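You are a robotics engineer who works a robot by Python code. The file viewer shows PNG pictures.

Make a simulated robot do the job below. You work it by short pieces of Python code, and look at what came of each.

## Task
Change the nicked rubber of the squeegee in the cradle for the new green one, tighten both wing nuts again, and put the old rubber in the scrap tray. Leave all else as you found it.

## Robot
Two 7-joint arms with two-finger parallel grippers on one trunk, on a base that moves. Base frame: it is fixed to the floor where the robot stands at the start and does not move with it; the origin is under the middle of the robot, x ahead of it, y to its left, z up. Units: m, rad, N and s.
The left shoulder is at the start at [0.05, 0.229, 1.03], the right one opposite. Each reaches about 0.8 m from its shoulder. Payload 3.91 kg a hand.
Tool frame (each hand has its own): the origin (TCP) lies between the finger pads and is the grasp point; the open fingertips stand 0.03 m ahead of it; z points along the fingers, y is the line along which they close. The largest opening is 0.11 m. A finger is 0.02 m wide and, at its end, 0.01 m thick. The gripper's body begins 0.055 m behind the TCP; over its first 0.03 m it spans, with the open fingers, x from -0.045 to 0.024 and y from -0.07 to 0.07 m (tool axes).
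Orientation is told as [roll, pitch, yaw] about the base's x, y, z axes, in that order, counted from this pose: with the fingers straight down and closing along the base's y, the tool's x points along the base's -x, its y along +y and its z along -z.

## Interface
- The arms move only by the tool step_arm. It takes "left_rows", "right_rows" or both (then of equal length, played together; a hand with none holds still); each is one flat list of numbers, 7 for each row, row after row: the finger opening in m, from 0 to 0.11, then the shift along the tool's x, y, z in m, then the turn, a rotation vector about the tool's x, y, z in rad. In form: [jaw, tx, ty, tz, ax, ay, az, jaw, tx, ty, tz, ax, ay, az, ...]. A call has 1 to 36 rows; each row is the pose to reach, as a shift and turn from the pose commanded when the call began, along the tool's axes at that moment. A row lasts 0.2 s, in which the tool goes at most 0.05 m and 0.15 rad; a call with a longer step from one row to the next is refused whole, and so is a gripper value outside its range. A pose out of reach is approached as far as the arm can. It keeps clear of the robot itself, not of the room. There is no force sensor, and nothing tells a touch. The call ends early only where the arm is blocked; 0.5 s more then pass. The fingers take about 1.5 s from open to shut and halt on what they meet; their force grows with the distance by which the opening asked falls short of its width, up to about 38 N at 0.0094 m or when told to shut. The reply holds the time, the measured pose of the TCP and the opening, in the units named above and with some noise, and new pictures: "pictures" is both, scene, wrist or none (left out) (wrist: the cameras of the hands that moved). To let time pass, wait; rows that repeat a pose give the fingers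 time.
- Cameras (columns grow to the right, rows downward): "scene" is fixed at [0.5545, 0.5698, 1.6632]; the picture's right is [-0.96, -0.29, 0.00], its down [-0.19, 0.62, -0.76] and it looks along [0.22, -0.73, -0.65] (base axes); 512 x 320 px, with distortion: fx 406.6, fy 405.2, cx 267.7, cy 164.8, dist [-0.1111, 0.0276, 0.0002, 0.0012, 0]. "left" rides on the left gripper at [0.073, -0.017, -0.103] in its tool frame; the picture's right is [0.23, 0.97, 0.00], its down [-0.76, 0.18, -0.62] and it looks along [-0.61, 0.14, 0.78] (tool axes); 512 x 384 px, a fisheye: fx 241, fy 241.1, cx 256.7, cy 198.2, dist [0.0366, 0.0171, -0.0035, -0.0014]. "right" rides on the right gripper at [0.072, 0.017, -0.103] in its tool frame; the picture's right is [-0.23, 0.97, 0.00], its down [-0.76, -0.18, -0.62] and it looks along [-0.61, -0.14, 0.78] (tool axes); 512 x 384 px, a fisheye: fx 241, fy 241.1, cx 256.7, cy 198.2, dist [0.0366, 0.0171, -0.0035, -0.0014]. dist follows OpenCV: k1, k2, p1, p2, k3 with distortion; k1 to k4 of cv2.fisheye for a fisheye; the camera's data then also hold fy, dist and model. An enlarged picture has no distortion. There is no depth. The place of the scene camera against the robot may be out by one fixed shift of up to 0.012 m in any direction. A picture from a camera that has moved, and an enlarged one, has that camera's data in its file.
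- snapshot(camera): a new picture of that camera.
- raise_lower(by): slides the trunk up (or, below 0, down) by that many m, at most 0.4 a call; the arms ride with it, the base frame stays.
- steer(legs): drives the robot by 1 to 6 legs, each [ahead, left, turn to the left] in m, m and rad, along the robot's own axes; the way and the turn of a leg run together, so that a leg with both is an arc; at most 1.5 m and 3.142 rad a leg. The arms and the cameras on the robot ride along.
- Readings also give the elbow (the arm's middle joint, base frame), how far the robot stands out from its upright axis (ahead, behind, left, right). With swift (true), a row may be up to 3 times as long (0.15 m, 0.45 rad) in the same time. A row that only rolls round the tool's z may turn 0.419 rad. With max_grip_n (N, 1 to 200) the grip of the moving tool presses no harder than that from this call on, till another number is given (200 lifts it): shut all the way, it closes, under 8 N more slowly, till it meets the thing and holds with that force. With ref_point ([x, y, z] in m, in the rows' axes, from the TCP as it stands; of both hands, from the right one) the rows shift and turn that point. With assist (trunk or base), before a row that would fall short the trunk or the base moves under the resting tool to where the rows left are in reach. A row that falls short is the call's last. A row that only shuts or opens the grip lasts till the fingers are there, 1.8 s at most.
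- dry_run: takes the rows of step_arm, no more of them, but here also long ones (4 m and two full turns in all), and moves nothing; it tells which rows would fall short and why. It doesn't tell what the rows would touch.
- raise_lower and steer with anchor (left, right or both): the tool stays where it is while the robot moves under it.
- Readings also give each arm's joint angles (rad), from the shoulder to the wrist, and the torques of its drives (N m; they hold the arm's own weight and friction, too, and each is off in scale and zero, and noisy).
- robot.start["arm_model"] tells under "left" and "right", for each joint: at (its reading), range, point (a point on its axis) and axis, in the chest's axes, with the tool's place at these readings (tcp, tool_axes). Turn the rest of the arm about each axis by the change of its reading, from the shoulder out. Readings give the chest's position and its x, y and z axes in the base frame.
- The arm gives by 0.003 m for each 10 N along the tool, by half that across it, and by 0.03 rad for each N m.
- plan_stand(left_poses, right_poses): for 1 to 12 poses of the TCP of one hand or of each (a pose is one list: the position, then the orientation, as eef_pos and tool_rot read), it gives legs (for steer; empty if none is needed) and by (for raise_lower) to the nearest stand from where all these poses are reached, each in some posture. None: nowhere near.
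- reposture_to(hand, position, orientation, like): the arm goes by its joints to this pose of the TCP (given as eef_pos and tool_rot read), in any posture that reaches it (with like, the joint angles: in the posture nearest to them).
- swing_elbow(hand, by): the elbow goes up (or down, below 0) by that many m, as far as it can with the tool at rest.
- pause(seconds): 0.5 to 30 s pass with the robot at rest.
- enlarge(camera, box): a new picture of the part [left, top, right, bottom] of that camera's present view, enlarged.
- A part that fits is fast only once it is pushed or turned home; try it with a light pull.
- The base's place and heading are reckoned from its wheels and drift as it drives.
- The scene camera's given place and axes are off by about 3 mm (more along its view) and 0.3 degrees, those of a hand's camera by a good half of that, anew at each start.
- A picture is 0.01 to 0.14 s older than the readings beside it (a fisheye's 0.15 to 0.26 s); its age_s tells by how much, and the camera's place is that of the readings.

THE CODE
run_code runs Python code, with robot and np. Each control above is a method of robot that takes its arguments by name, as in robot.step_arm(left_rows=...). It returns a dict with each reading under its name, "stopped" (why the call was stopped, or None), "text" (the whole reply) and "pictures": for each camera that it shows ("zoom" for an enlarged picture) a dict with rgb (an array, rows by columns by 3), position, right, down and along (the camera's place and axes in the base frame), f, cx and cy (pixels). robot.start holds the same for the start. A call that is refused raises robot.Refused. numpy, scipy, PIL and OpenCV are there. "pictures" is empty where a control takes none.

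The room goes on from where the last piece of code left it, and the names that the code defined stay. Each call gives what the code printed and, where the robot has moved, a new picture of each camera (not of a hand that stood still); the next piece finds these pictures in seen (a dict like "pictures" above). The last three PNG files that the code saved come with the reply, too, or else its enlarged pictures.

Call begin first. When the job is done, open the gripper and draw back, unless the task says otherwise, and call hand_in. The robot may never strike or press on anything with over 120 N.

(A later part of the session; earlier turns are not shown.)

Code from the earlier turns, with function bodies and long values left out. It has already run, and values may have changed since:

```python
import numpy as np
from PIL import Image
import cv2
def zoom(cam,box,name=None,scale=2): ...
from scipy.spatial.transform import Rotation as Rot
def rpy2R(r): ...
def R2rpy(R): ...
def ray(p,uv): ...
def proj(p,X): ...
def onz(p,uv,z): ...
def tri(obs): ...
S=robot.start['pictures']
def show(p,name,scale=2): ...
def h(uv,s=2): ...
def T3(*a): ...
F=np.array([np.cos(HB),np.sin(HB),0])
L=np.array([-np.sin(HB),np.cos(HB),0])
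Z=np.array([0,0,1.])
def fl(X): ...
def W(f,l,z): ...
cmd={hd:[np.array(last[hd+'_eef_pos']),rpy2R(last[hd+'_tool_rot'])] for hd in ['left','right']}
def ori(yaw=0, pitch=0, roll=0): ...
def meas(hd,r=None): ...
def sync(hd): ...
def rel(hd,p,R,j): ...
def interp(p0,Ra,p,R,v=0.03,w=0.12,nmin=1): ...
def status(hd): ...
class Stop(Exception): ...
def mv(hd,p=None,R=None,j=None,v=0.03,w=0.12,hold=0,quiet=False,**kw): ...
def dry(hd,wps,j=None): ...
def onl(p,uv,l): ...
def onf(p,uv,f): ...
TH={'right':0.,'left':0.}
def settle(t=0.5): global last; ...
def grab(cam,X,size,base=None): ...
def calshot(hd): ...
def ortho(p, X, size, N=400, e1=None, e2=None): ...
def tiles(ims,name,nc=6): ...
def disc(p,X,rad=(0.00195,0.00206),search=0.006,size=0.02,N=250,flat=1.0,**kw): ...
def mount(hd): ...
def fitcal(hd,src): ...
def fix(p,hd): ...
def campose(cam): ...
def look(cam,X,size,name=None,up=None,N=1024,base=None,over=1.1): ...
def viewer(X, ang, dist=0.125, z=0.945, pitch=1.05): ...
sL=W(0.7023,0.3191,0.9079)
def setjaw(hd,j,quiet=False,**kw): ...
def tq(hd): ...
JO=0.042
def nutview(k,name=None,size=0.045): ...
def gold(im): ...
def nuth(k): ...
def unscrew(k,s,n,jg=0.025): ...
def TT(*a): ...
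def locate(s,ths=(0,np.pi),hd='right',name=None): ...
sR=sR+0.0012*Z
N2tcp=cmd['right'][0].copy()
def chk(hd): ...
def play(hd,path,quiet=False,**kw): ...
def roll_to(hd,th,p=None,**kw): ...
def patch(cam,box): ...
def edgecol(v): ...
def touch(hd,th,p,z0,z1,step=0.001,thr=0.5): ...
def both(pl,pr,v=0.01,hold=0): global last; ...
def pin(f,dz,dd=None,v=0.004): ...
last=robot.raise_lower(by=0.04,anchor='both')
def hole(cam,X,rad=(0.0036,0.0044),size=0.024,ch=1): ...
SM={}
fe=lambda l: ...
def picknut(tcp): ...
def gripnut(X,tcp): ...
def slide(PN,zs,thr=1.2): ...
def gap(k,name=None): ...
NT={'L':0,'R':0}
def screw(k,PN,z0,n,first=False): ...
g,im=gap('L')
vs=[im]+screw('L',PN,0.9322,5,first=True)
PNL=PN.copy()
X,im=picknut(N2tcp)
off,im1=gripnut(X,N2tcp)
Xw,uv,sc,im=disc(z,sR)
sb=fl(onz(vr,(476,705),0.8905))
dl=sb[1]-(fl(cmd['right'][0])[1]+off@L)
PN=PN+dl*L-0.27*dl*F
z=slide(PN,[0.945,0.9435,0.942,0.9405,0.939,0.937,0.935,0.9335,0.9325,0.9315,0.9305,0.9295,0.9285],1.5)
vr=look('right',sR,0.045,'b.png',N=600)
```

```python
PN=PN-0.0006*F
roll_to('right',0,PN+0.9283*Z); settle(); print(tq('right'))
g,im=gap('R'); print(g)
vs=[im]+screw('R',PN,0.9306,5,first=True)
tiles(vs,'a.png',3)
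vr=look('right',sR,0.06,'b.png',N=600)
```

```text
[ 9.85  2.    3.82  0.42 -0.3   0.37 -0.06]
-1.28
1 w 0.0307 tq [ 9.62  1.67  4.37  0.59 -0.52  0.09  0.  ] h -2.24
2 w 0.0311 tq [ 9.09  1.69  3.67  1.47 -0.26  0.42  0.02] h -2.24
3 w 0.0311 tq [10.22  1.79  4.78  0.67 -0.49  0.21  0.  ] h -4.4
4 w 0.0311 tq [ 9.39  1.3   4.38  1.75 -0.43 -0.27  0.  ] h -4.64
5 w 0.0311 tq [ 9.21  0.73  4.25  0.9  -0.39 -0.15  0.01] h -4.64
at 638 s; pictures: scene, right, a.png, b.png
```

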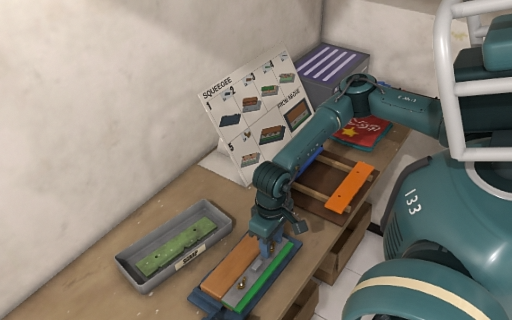

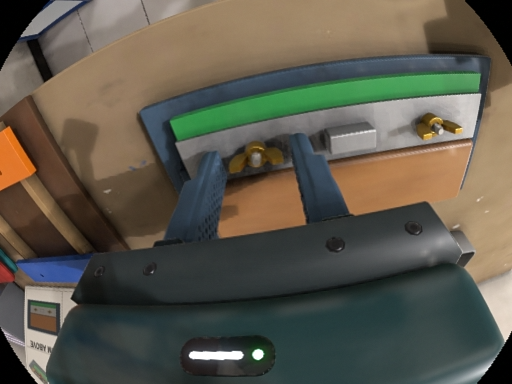

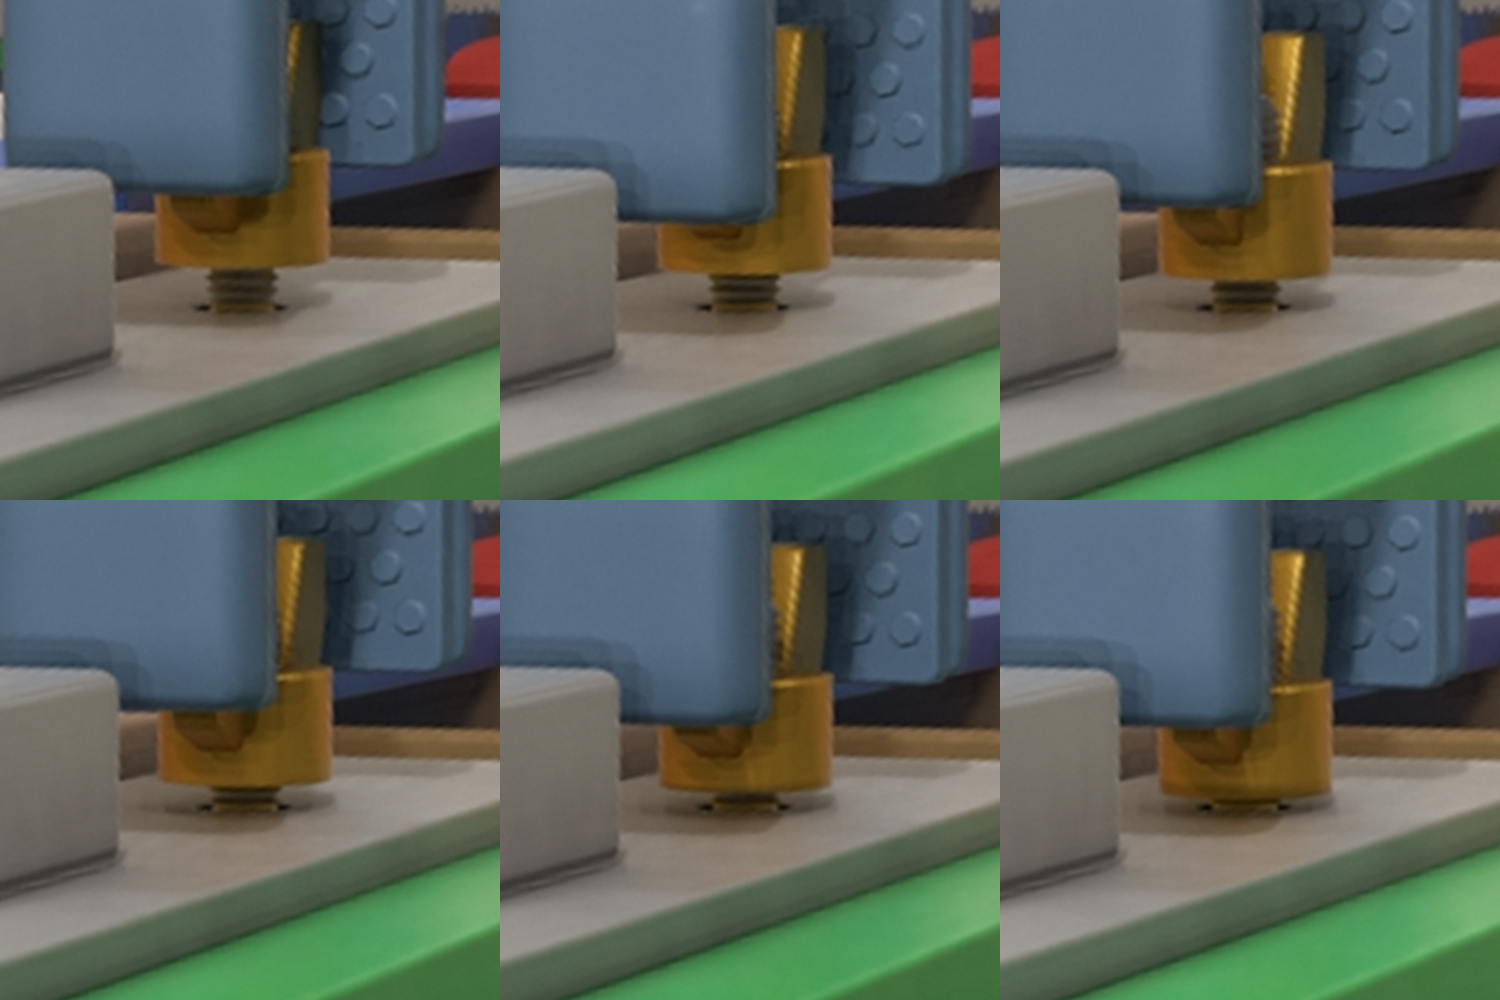

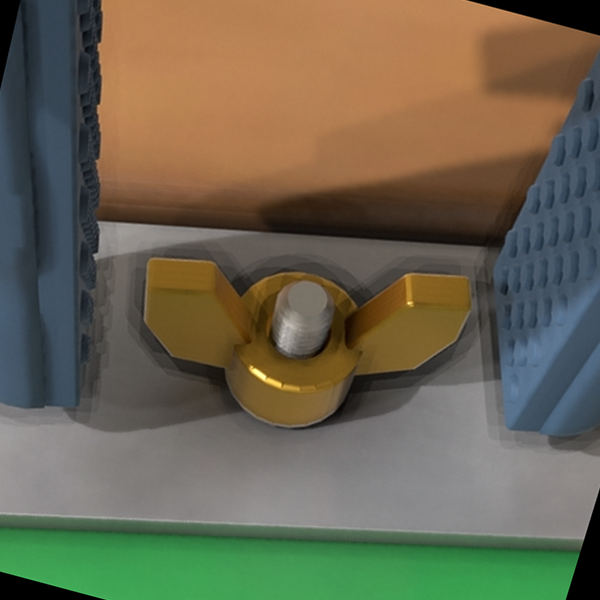

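```python
PNR=PN.copy()
def wingangle(s):
    # angle of the wings against the bench's long axis, clockwise from above, from the hand camera
    v=look('right',s,0.06,N=600)
    return v
def tighten(k,PN,z,th0=0.,th1=np.pi,lim=0.45,grip=True):
    if grip:
        roll_to('right',th0,PN+z*Z,j=JO); setjaw('right',0.020,quiet=True)
        w0=last['right_gripper_width']
        if not 0.0295<w0<0.0335: raise Stop('width %f'%w0)
    th=TH['right']; t7=0; log=[]
    while th<th1-1e-6:
        th=min(th1,th+(0.2 if t7<0.11 else 0.08 if t7<0.3 else 0.04))
        roll_to('right',th,step=0.2); t7=tq('right')[-1]+0.06; w=last['right_gripper_width']
        e=Rot.from_matrix(cmd['right'][1].T@meas('right')[1]).as_rotvec()[2]
        log.append((round(th,2),round(float(t7),2),round(float(e),3),w))
        if t7>lim or w<0.0295: break
    print(log); return t7
for i in range(3):
    t7=tighten('R',PNR,0.9283)
    if TH['right']<np.pi-1e-6 or t7>0.45: break
    NT['R']+=1; setjaw('right',JO,quiet=True); roll_to('right',0)
settle()
va=look('left',W(0.7012,0.2008,0.895),0.05,'a.png',N=700)
vr=look('right',sR,0.07,'b.png',N=700)
print(NT,TH)
```

```text
[(0.2, 0.05, -0.003, 0.0311), (0.4, 0.05, 0.004, 0.0311), (0.6, 0.06, 0.002, 0.0311), (0.8, 0.02, -0.001, 0.0311), (1.0, -0.02, 0.003, 0.0311), (1.2, 0.04, -0.001, 0.0311), (1.4, 0.01, 0.001, 0.0311), (1.6, 0.02, -0.004, 0.0311), (1.8, 0.07, -0.0, 0.0311), (2.0, 0.02, 0.001, 0.0311), (2.2, -0.01, 0.001, 0.0311), (2.4, 0.08, 0.002, 0.0311), (2.6, 0.06, -0.001, 0.0311), (2.8, 0.07, -0.0, 0.0311), (3.0, 0.07, 0.0, 0.0311), (3.14, 0.08, -0.001, 0.0311)]
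[(0.2, 0.04, -0.003, 0.0309), (0.4, 0.02, 0.0, 0.0309), (0.6, 0.04, 0.003, 0.0309), (0.8, 0.04, 0.0, 0.0309), (1.0, 0.08, 0.0, 0.0309), (1.2, 0.08, 0.002, 0.0309), (1.4, 0.09, -0.004, 0.0309), (1.6, 0.07, -0.001, 0.0309), (1.8, 0.04, -0.002, 0.0309), (2.0, 0.08, -0.001, 0.0309), (2.2, 0.06, -0.003, 0.0309), (2.4, 0.06, -0.002, 0.0309), (2.6, 0.08, 0.0, 0.0309), (2.8, 0.03, -0.001, 0.0309), (3.0, 0.05, -0.006, 0.0309), (3.14, 0.06, 0.004, 0.0309)]
[(0.2, 0.08, -0.001, 0.0306), (0.4, 0.05, 0.003, 0.0306), (0.6, 0.05, 0.001, 0.0306), (0.8, 0.07, -0.002, 0.0306), (1.0, 0.05, 0.002, 0.0306), (1.2, 0.03, 0.003, 0.0306), (1.4, 0.02, 0.004, 0.0306), (1.6, 0.01, 0.001, 0.0306), (1.8, 0.06, 0.004, 0.0306), (2.0, 0.1, 0.002, 0.0306), (2.2, 0.06, 0.002, 0.0306), (2.4, 0.1, -0.001, 0.0306), (2.6, 0.17, -0.001, 0.0306), (2.68, 0.16, -0.008, 0.0306), (2.76, 0.15, -0.002, 0.0306), (2.84, 0.18, -0.001, 0.0306), (2.92, 0.18, -0.008, 0.0306), (3.0, 0.2, -0.006, 0.0306), (3.08, 0.23, -0.008, 0.0306), (3.14, 0.22, -0.006, 0.0306)]
{'L': 5, 'R': 8} {'right': 0.0, 'left': 1.5707963267948966}
at 681 s; pictures: scene, a.png, b.png
```

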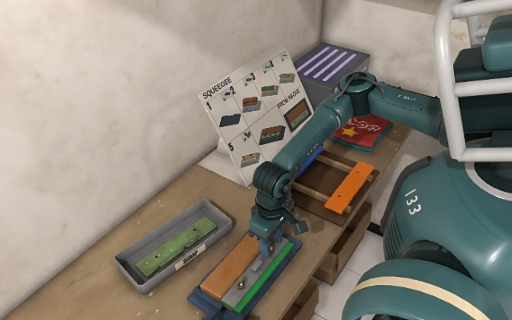

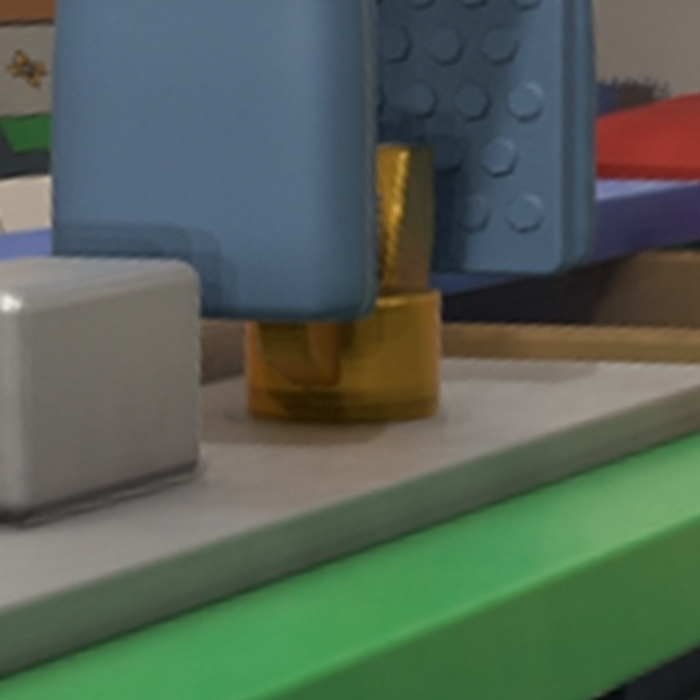

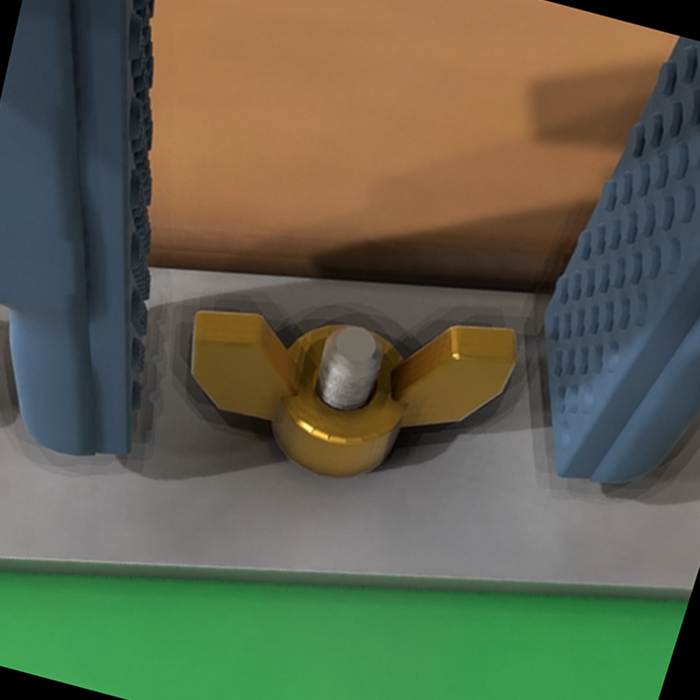

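```python
def nip(PN,z,th0=0.,span=0.6,lim=0.42):
    roll_to('right',th0,PN+z*Z,j=JO); setjaw('right',0.020,quiet=True); settle()
    th=th0; log=[]
    while th<th0+span:
        th+=0.025; roll_to('right',th); t7=tq('right')[-1]+0.06; w=last['right_gripper_width']
        e=Rot.from_matrix(cmd['right'][1].T@meas('right')[1]).as_rotvec()[2]
        log.append((round(th,3),round(float(t7),2),round(float(e),3),w))
        if t7>lim or w<0.0295: break
    print(log)
nip(PNR,0.9283)
settle(); print(tq('right'))
vr=look('right',sR,0.07,'b.png',N=700)
```

```text
[(0.025, 0.21, -0.009, 0.0311), (0.05, 0.13, -0.005, 0.0311), (0.075, 0.21, -0.006, 0.0311), (0.1, 0.2, -0.004, 0.0311), (0.125, 0.22, -0.006, 0.0311), (0.15, 0.2, -0.009, 0.0311), (0.175, 0.21, -0.005, 0.0311), (0.2, 0.22, -0.006, 0.0311), (0.225, 0.22, -0.008, 0.0311), (0.25, 0.19, -0.007, 0.0311), (0.275, 0.22, -0.007, 0.0311), (0.3, 0.23, -0.004, 0.0311), (0.325, 0.23, -0.007, 0.0311), (0.35, 0.24, -0.002, 0.0311), (0.375, 0.21, -0.005, 0.0311), (0.4, -0.01, -0.004, 0.0311), (0.425, 0.22, -0.01, 0.0311), (0.45, 0.25, -0.008, 0.0311), (0.475, 0.24, -0.012, 0.0311), (0.5, 0.21, -0.008, 0.0311), (0.525, 0.24, -0.01, 0.0311), (0.55, 0.26, -0.008, 0.0311), (0.575, 0.25, -0.012, 0.0311), (0.6, 0.26, -0.007, 0.0311)]
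[11.55  2.2   5.21  0.67 -0.22  0.68  0.11]
at 694 s; pictures: scene, right, b.png
```

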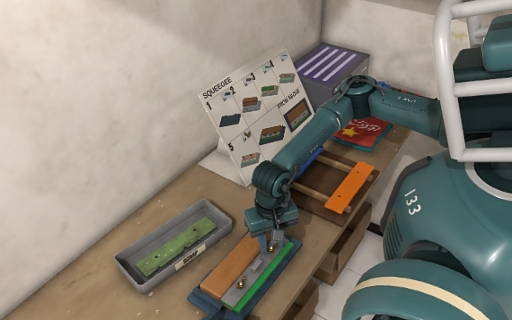

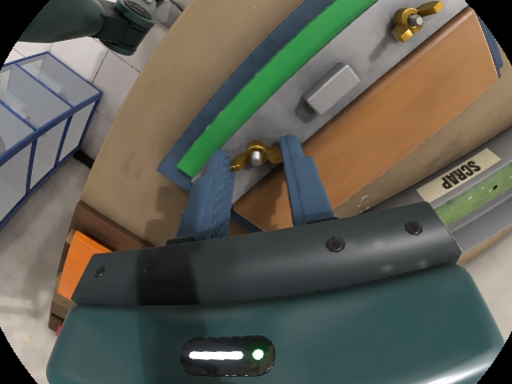

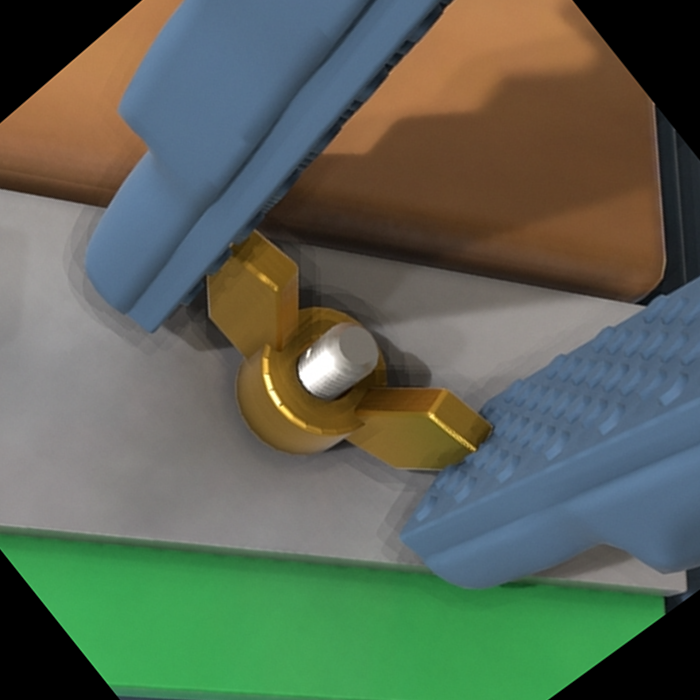

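```python
def more(th1,lim=0.45,step=0.06):
    th=TH['right']; log=[]
    while th<th1-1e-6:
        th=min(th1,th+step); roll_to('right',th); t7=tq('right')[-1]+0.06; w=last['right_gripper_width']
        e=Rot.from_matrix(cmd['right'][1].T@meas('right')[1]).as_rotvec()[2]
        log.append((round(th,2),round(float(t7),2),round(float(e),3),w))
        if t7>lim or w<0.0295: break
    print(log); return t7
more(1.8)
settle(); print(tq('right'))
vr=look('right',sR,0.07,'b.png',N=700)
va=look('left',W(0.7012,0.26,0.885),0.16,'a.png',N=900)
```

```text
[(0.66, 0.26, -0.011, 0.0311), (0.72, 0.3, -0.01, 0.0311), (0.78, 0.26, -0.008, 0.0311), (0.84, 0.24, -0.011, 0.0311), (0.9, 0.3, -0.011, 0.0311), (0.96, 0.25, -0.006, 0.0311), (1.02, 0.27, -0.01, 0.0311), (1.08, 0.29, -0.009, 0.0311), (1.14, 0.29, -0.009, 0.0311), (1.2, 0.28, -0.013, 0.0311), (1.26, 0.3, -0.01, 0.0311), (1.32, 0.37, -0.013, 0.0311), (1.38, 0.3, -0.013, 0.0311), (1.44, 0.34, -0.007, 0.0311), (1.5, 0.31, -0.007, 0.0311), (1.56, 0.3, -0.009, 0.0311), (1.62, 0.34, -0.014, 0.0311), (1.68, 0.38, -0.014, 0.0311), (1.74, 0.37, -0.011, 0.0311), (1.8, 0.36, -0.013, 0.0311)]
[10.67  2.4   4.91  1.29 -0.27  0.42  0.14]
at 705 s; pictures: scene, right, b.png, a.png
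```

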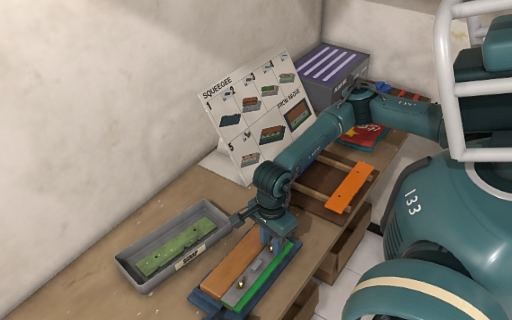

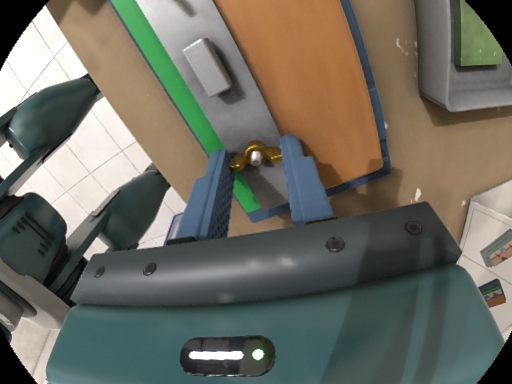

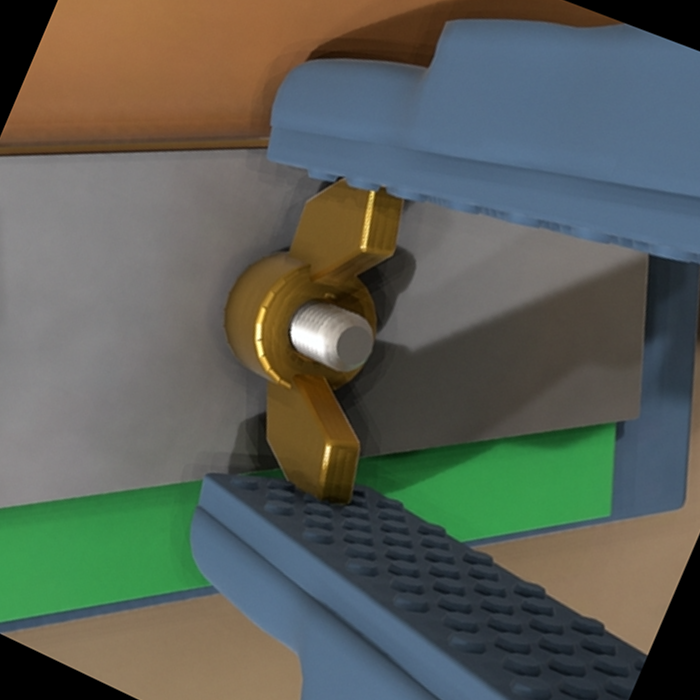

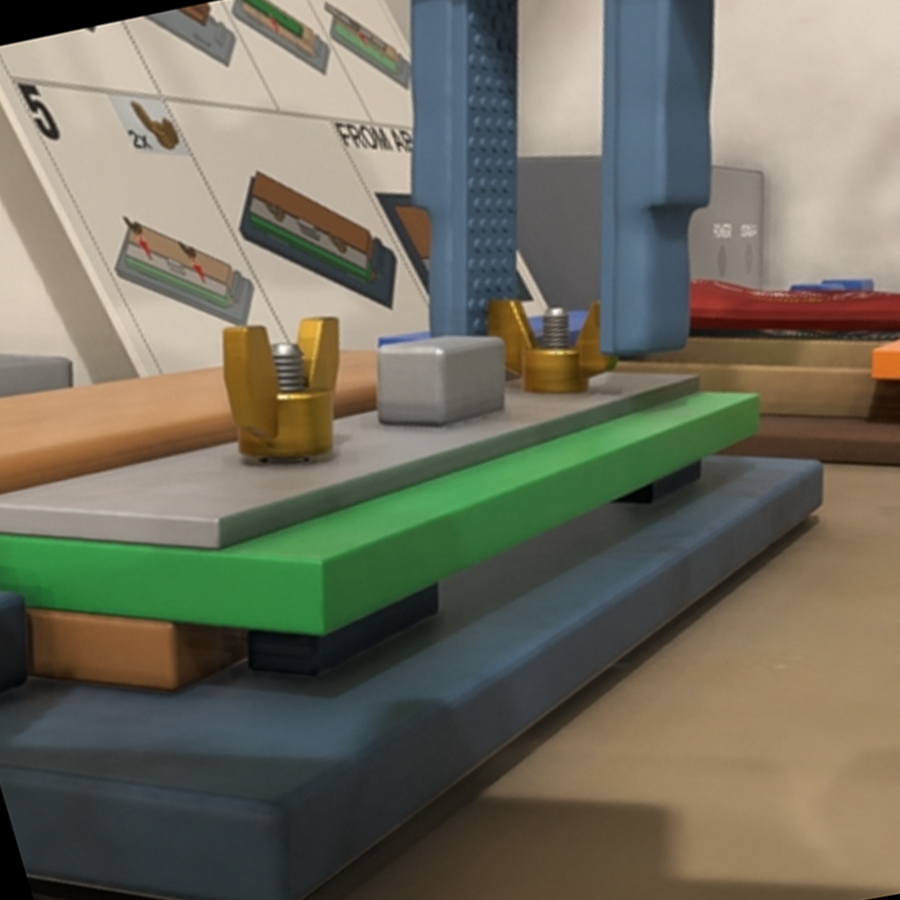

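```python
setjaw('right',JO); thr=TH['right']
roll_to('right',thr,PNR+0.945*Z); roll_to('right',thr,PNR+0.965*Z); roll_to('right',0)
roll_to('right',0,PNL+0.965*Z); roll_to('right',0,PNL+0.948*Z)
s2=locate(sL,(np.pi,0),name='c.png')
assert np.linalg.norm(s2-sL)<0.003
PNL=s2.copy(); PNL[2]=0
roll_to('right',0,PNL+0.938*Z); roll_to('right',0,PNL+0.9295*Z)
for i in range(3):
    t7=tighten('L',PNL,0.9293,lim=0.36)
    if TH['right']<np.pi-1e-6 or t7>0.36: break
    NT['L']+=1; setjaw('right',JO,quiet=True); roll_to('right',0)
settle()
va=look('left',W(0.7012,0.3205,0.895),0.05,'a.png',N=700)
vr=look('right',sL,0.07,'b.png',N=700)
print(NT,TH)
```

```text
right t 706.8 cmd [0.7024 0.199  0.9283] err mm [ 0.1 -0.2 -0.5] rot err [ 0.003 -0.001 -0.003] w 0.0418 q [1.342, 0.356, -1.672, 1.756, -1.817, 1.431, 0.101] stop None
3.14 [0.7028 0.3204 0.9079] 0.16
0 [0.7031 0.3195 0.9079] 0.36
stud [0.703  0.32   0.9084] [0.0004, 0.0004]
[(0.2, 0.04, -0.003, 0.0307), (0.4, 0.06, 0.002, 0.0307), (0.6, 0.08, 0.004, 0.0307), (0.8, -0.05, -0.0, 0.0307), (1.0, 0.1, -0.0, 0.0307), (1.2, -0.01, -0.002, 0.0307), (1.4, 0.06, 0.004, 0.0307), (1.6, 0.02, 0.003, 0.0307), (1.8, 0.01, 0.002, 0.0307), (2.0, -0.01, 0.0, 0.0307), (2.2, 0.01, 0.001, 0.0307), (2.4, 0.03, 0.005, 0.0307), (2.6, 0.05, 0.001, 0.0307), (2.8, 0.06, 0.003, 0.0307), (3.0, 0.05, 0.002, 0.0307), (3.14, 0.02, -0.002, 0.0307)]
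[(0.2, 0.04, 0.001, 0.0309), (0.4, 0.04, 0.002, 0.0309), (0.6, 0.06, -0.001, 0.0309), (0.8, 0.03, -0.001, 0.0309), (1.0, 0.01, -0.001, 0.0309), (1.2, 0.08, 0.002, 0.0309), (1.4, 0.05, 0.002, 0.0309), (1.6, -0.08, 0.0, 0.0309), (1.8, 0.01, -0.004, 0.0309), (2.0, 0.02, 0.002, 0.0309), (2.2, -0.01, -0.002, 0.0309), (2.4, 0.04, 0.002, 0.0309), (2.6, -0.06, 0.003, 0.0309), (2.8, -0.03, 0.0, 0.0309), (3.0, 0.07, 0.0, 0.0309), (3.14, 0.04, -0.002, 0.0309)]
[(0.2, 0.04, 0.002, 0.0309), (0.4, 0.01, 0.002, 0.0309), (0.6, 0.05, 0.002, 0.0309), (0.8, 0.02, 0.001, 0.0309), (1.0, 0.07, 0.002, 0.0309), (1.2, -0.01, 0.001, 0.0309), (1.4, 0.08, -0.001, 0.0309), (1.6, 0.07, -0.001, 0.0309), (1.8, 0.0, 0.003, 0.0309), (2.0, 0.03, 0.003, 0.0309), (2.2, 0.07, 0.003, 0.0309), (2.4, 0.09, -0.002, 0.0309), (2.6, 0.08, 0.003, 0.0309), (2.8, 0.1, -0.002, 0.0309), (3.0, 0.09, 0.001, 0.0309), (3.14, 0.12, 0.001, 0.0309)]
{'L': 8, 'R': 8} {'right': 0.0, 'left': 1.5707963267948966}
at 762 s; pictures: scene, right, c.png, a.png, b.png
```

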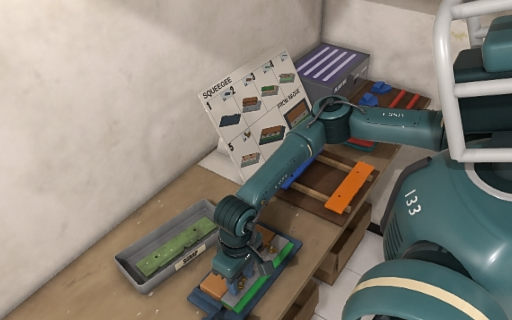

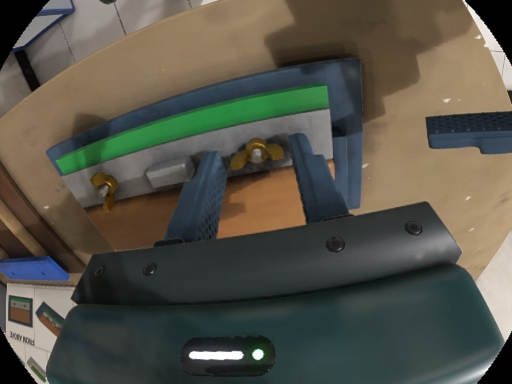

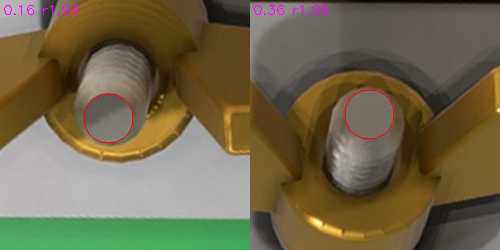

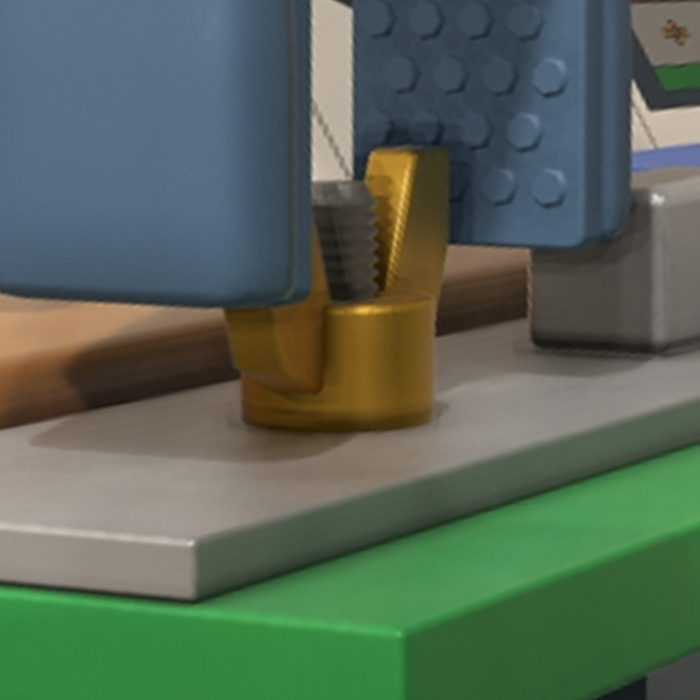

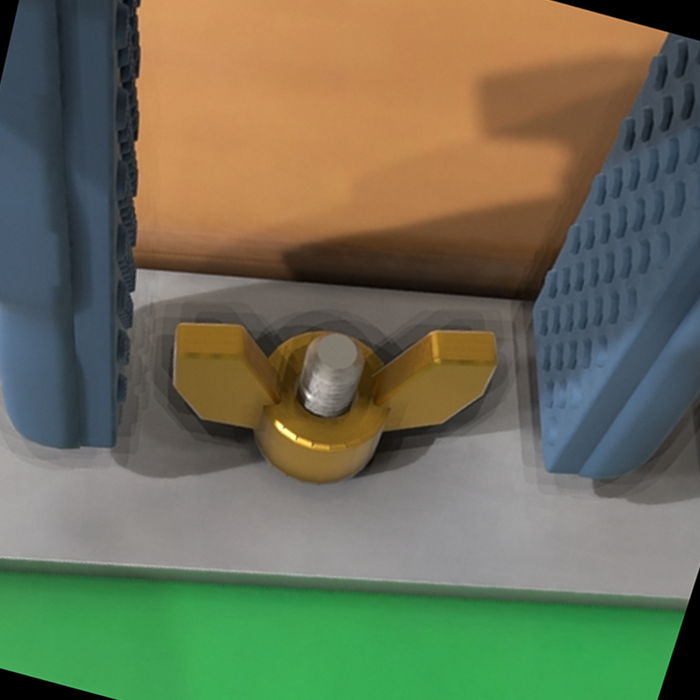

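```python
PNL=PNL-0.0003*F+0.0003*L
roll_to('right',0,PNL+0.9290*Z); setjaw('right',0.020); settle()
t7=more(3.6,lim=0.365,step=0.09)
settle(); print(tq('right'),TH)
va=look('left',W(0.7012,0.26,0.885),0.16,'a.png',N=900)
vr=look('right',sL,0.07,'b.png',N=700)
```

```text
right t 764.0 cmd [0.7027 0.3203 0.929 ] err mm [ 0.2 -1.  -0.4] rot err [-0.001 -0.001 -0.006] w 0.0307 q [1.421, -0.047, -1.758, 1.401, -1.695, 1.372, -1.649] stop None
[(0.09, 0.13, -0.007, 0.0307), (0.18, 0.17, -0.002, 0.0307), (0.27, 0.16, 0.0, 0.0307), (0.36, 0.14, 0.001, 0.0307), (0.45, 0.2, -0.005, 0.0307), (0.54, 0.19, 0.0, 0.0307), (0.63, 0.18, 0.0, 0.0307), (0.72, 0.21, -0.002, 0.0307), (0.81, 0.22, -0.002, 0.0307), (0.9, 0.24, -0.004, 0.0307), (0.99, 0.25, -0.004, 0.0307), (1.08, 0.25, -0.006, 0.0307), (1.17, 0.27, -0.002, 0.0307), (1.26, 0.27, -0.01, 0.0307), (1.35, 0.29, -0.011, 0.0307), (1.44, 0.29, -0.01, 0.0307), (1.53, 0.34, -0.007, 0.0307), (1.62, 0.3, -0.005, 0.0307), (1.71, 0.33, -0.005, 0.0307), (1.8, 0.31, -0.004, 0.0307), (1.89, 0.32, -0.006, 0.0307), (1.98, 0.34, -0.007, 0.0307), (2.07, 0.35, -0.009, 0.0307), (2.16, 0.37, -0.01, 0.0307)]
[ 9.34  0.34  3.92  1.63 -0.02 -0.12  0.14] {'right': 2.1600000000000006, 'left': 1.5707963267948966}
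at 778 s; pictures: scene, right, a.png, b.png
```

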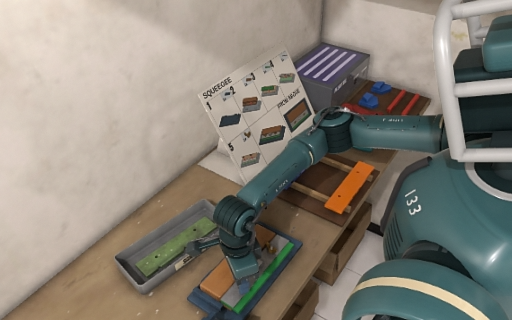

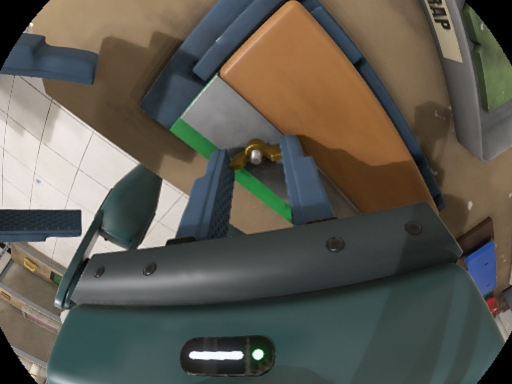

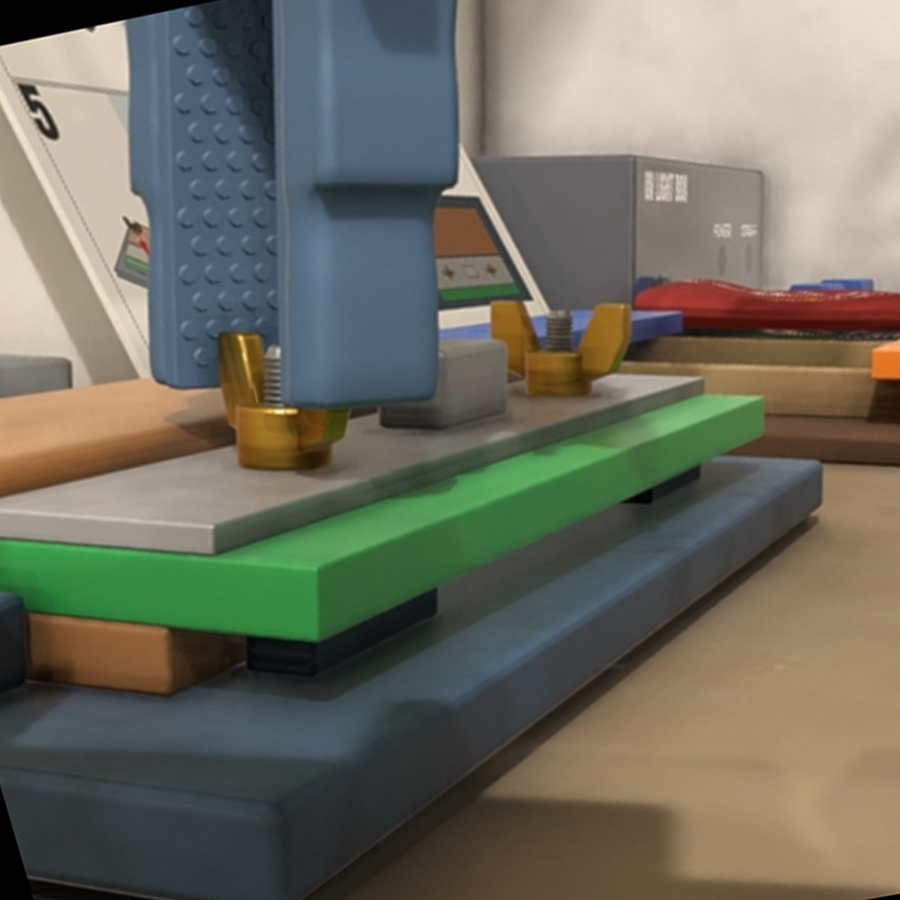

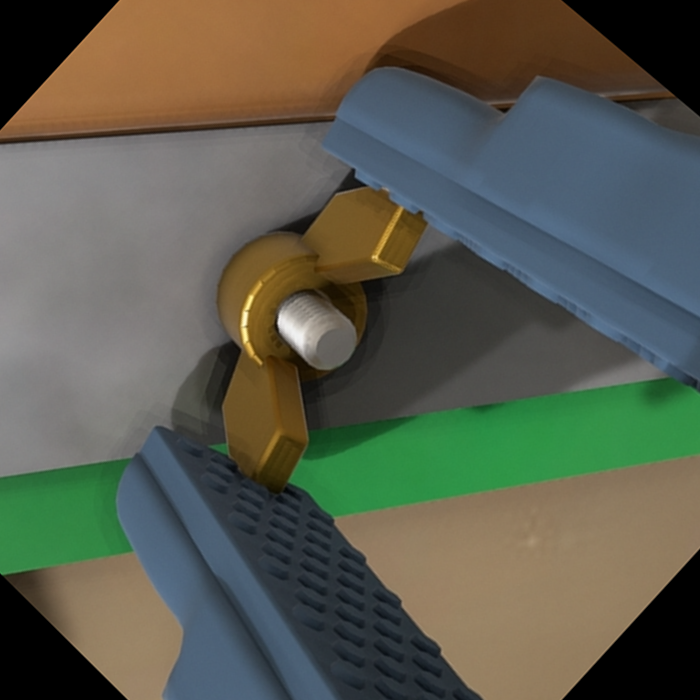

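```python
setjaw('right',JO); thl=TH['right']
roll_to('right',thl,PNL+0.945*Z); roll_to('right',thl,PNL+0.965*Z); roll_to('right',thr-0.02)
roll_to('right',thr-0.02,PNR+0.965*Z); roll_to('right',thr-0.02,PNR+0.945*Z); roll_to('right',thr-0.02,PNR+0.9283*Z); settle()
v1=look('right',sR,0.07,N=600)
setjaw('right',0.020); settle()
assert 0.0295<last['right_gripper_width']<0.0335
more(thr+0.13,lim=0.42,step=0.03)
setjaw('right',JO); settle()
v2=look('right',sR,0.07,N=600); tiles([v1['rgb'],v2['rgb']],'b.png',2)
th=TH['right']; roll_to('right',th,PNR+0.945*Z); roll_to('right',th,PNR+0.98*Z); roll_to('right',0,j=0.11)
roll_to('right',0,W(0.72,0.24,1.02)); settle()
va=look('left',W(0.70,0.30,0.885),0.15,'a.png')
vc=look('right',W(0.72,0.26,0.888),0.30,'c.png')
```

```text
right t 778.2 cmd [0.7027 0.3203 0.929 ] err mm [-0.5 -1.5 -2.5] rot err [-0.002  0.004 -0.007] w 0.042 q [1.328, -0.035, -1.653, 1.396, -1.796, 1.463, 0.489] stop None
right t 784.2 cmd [0.7024 0.199  0.9283] err mm [ 0.4 -0.6 -2. ] rot err [-0.001  0.005 -0.003] w 0.0306 q [1.349, 0.351, -1.679, 1.751, -1.806, 1.431, 0.079] stop None
[(1.81, 0.34, -0.009, 0.0306), (1.84, 0.32, -0.012, 0.0306), (1.87, 0.3, -0.007, 0.0306), (1.9, 0.35, -0.011, 0.0306), (1.93, 0.31, -0.014, 0.0306)]
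right t 787.3 cmd [0.7024 0.199  0.9283] err mm [ 1.1 -1.5 -1.1] rot err [ 0.     0.    -0.005] w 0.0416 q [1.339, 0.354, -1.667, 1.752, -1.819, 1.438, 0.229] stop None
at 792 s; pictures: scene, right, b.png, a.png, c.png
```

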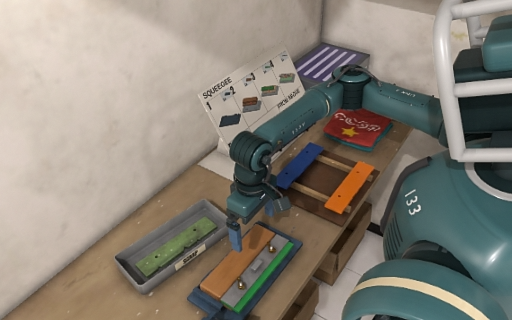

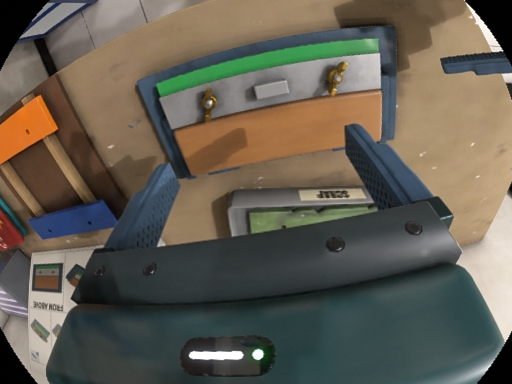

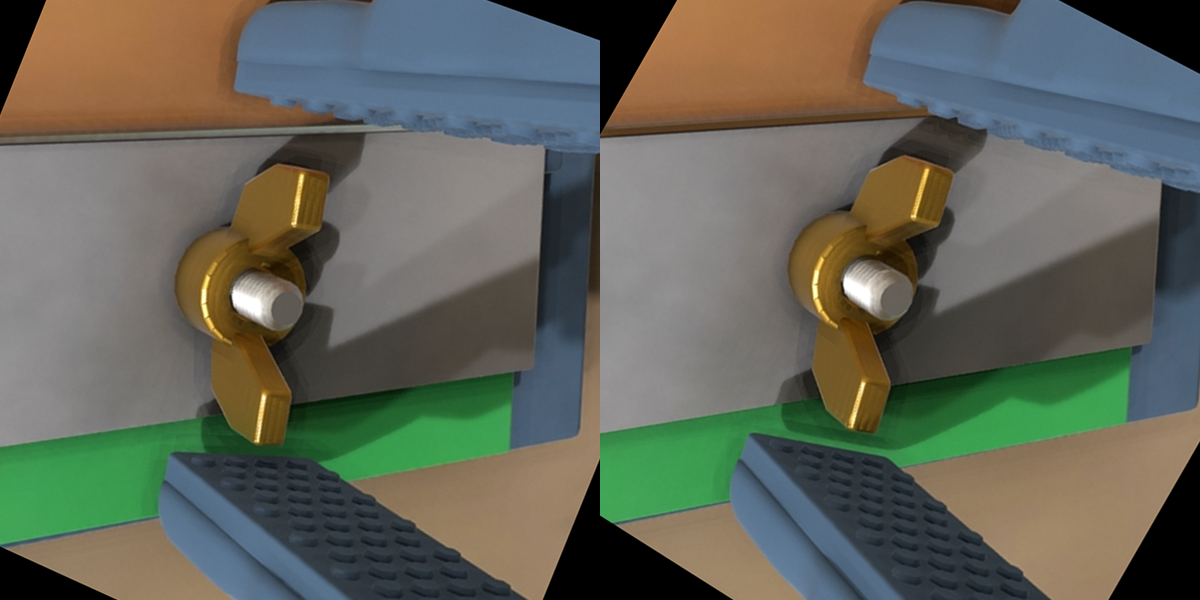

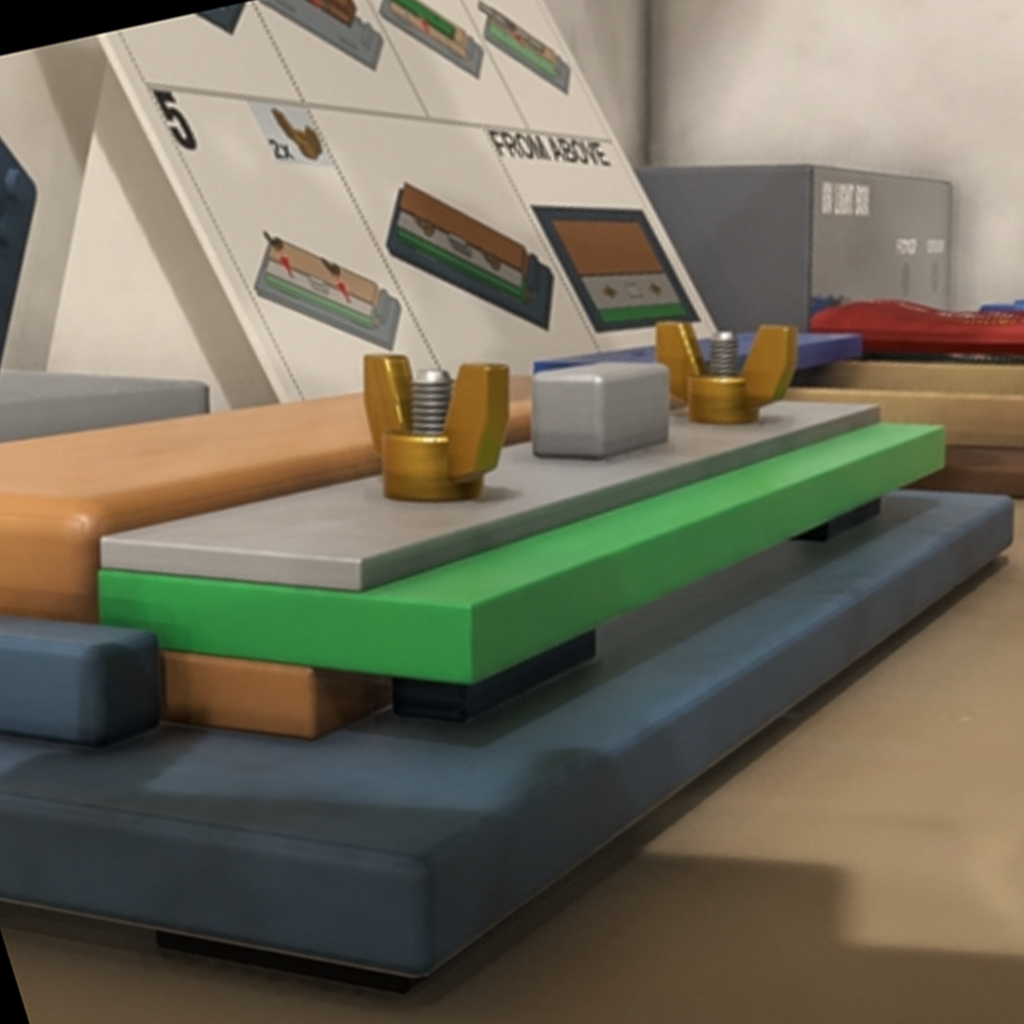

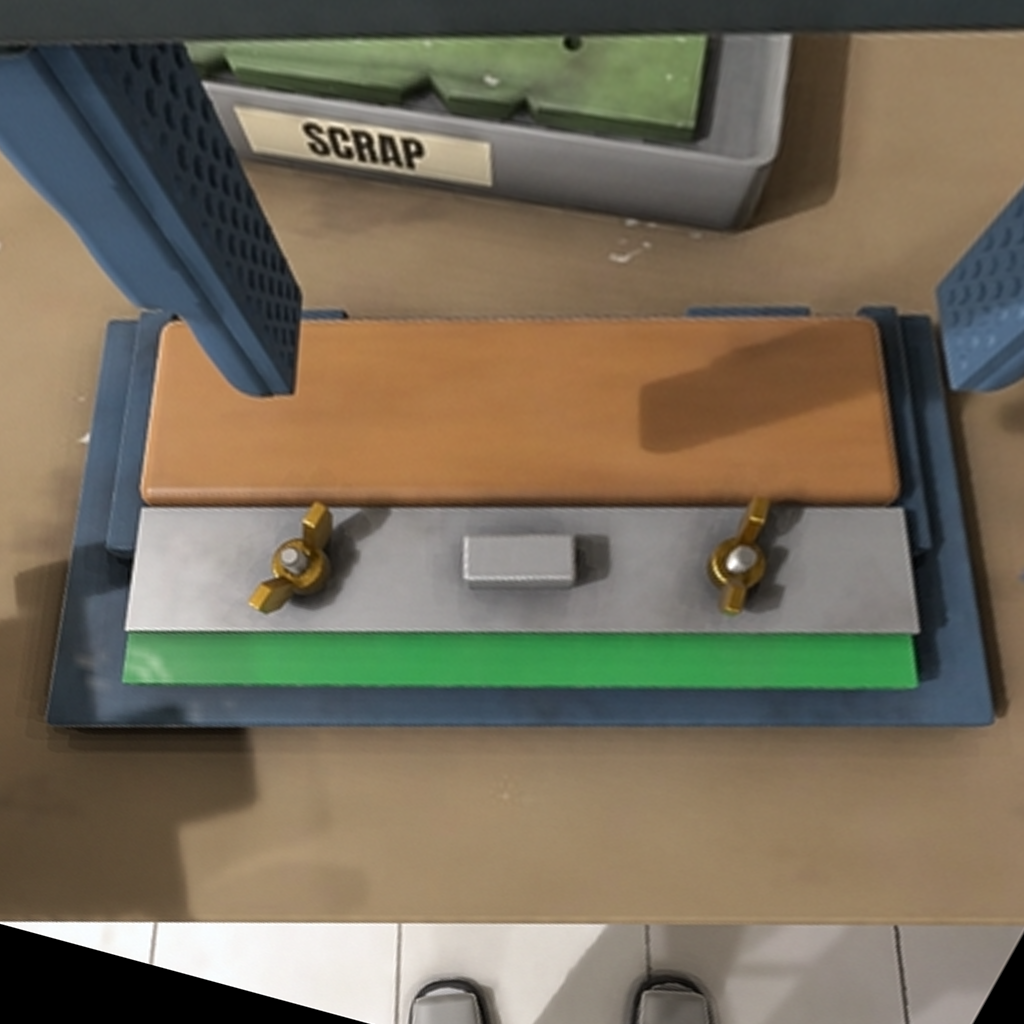

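```python
mv('left',W(0.65,0.47,1.03),ori(-np.pi/2+0.15,0.9))
mv('left',W(0.62,0.55,1.12),ori(-0.6,0.2))
roll_to('right',0,W(0.64,0.0,1.13)); settle(1.0); status('left'); status('right')
s=robot.snapshot(camera='scene')['pictures']['scene']
im=np.hstack([S['scene']['rgb'],s['rgb']]); Image.fromarray(im).resize((1536,480),Image.LANCZOS).save('a.png')
p=zoom('scene',[105,130,390,320],'b.png')
```

```text
left t 793.2 cmd [0.65 0.47 1.03] err mm [ 1.7 -0.6 -1.9] rot err [0.003 0.003 0.   ] w 0.11 q [0.812, 1.532, -1.093, 2.107, 2.274, -0.873, -1.265] stop None
left t 795.4 cmd [0.62 0.55 1.12] err mm [ 1.6 -1.4 -1.3] rot err [ 0.001 -0.     0.002] w 0.11 q [1.005, 1.559, -0.707, 2.321, 1.735, -1.595, 0.169] stop None
left t 798.9 cmd [0.62 0.55 1.12] err mm [ 1.4 -1.6 -1.4] rot err [ 0.002 -0.002  0.001] w 0.11 q [1.002, 1.56, -0.71, 2.323, 1.733, -1.588, 0.168] stop None
right t 798.9 cmd [ 0.64 -0.    1.13] err mm [ 0.8 -1.  -1. ] rot err [ 0.002 -0.001 -0.003] w 0.1092 q [1.735, 1.073, -1.422, 2.244, -1.323, 1.747, -1.927] stop None
at 799 s; pictures: scene, right, left, a.png, b.png
```

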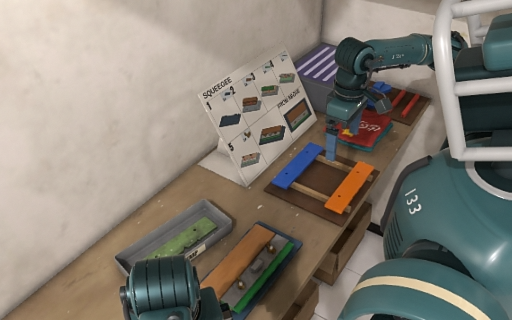

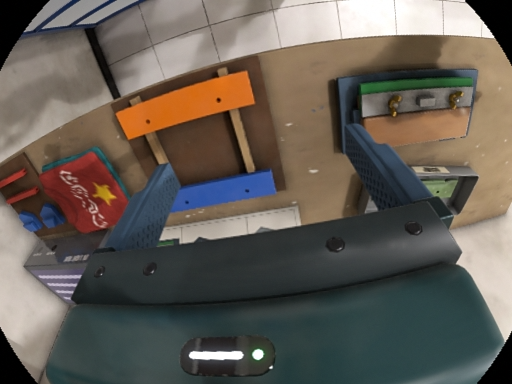

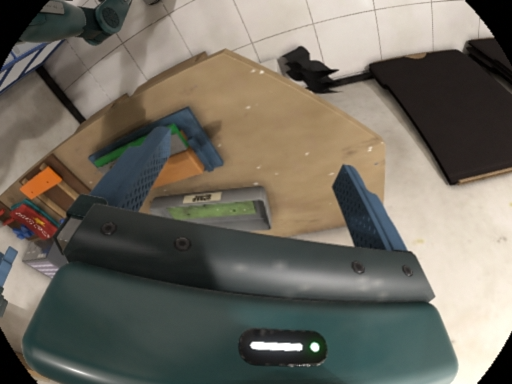

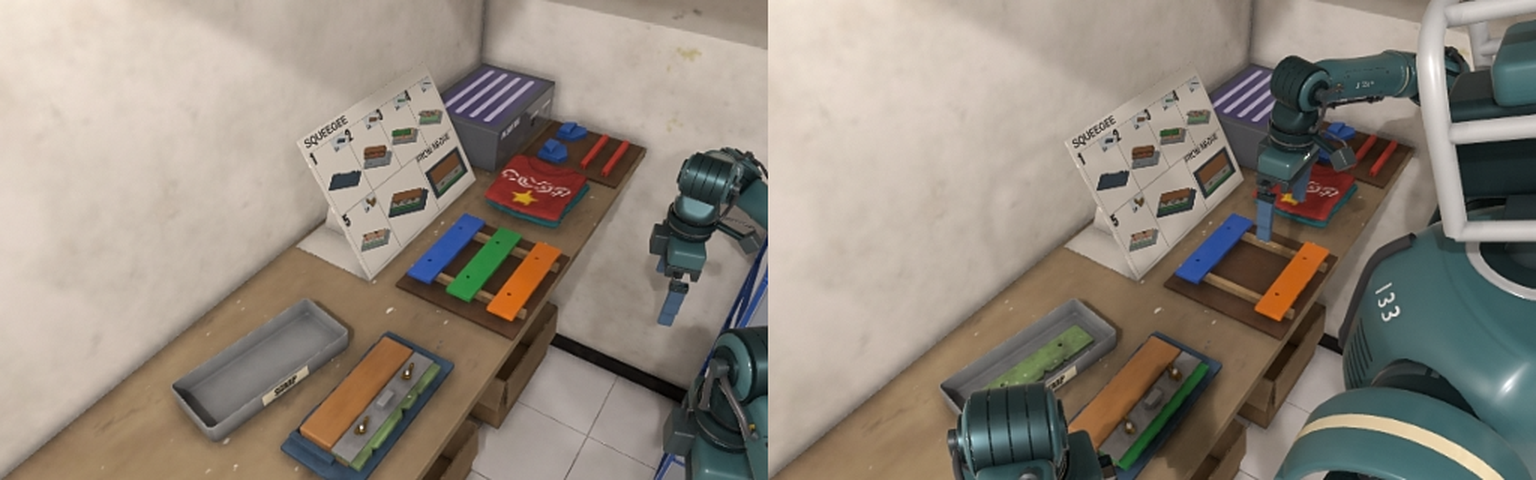

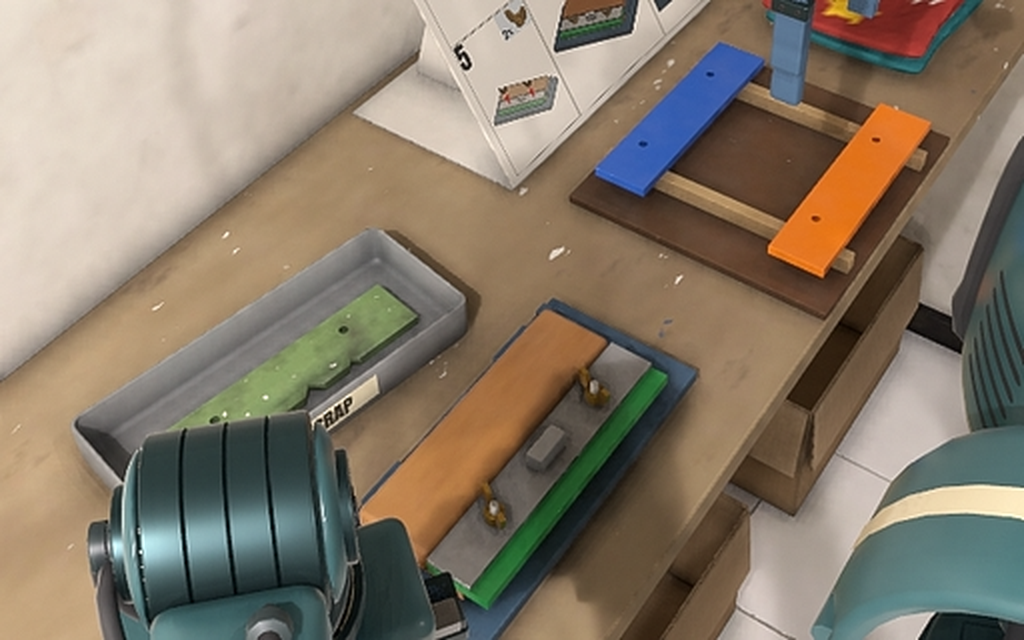

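Request:
hand_in()

```text
Handed in.
```

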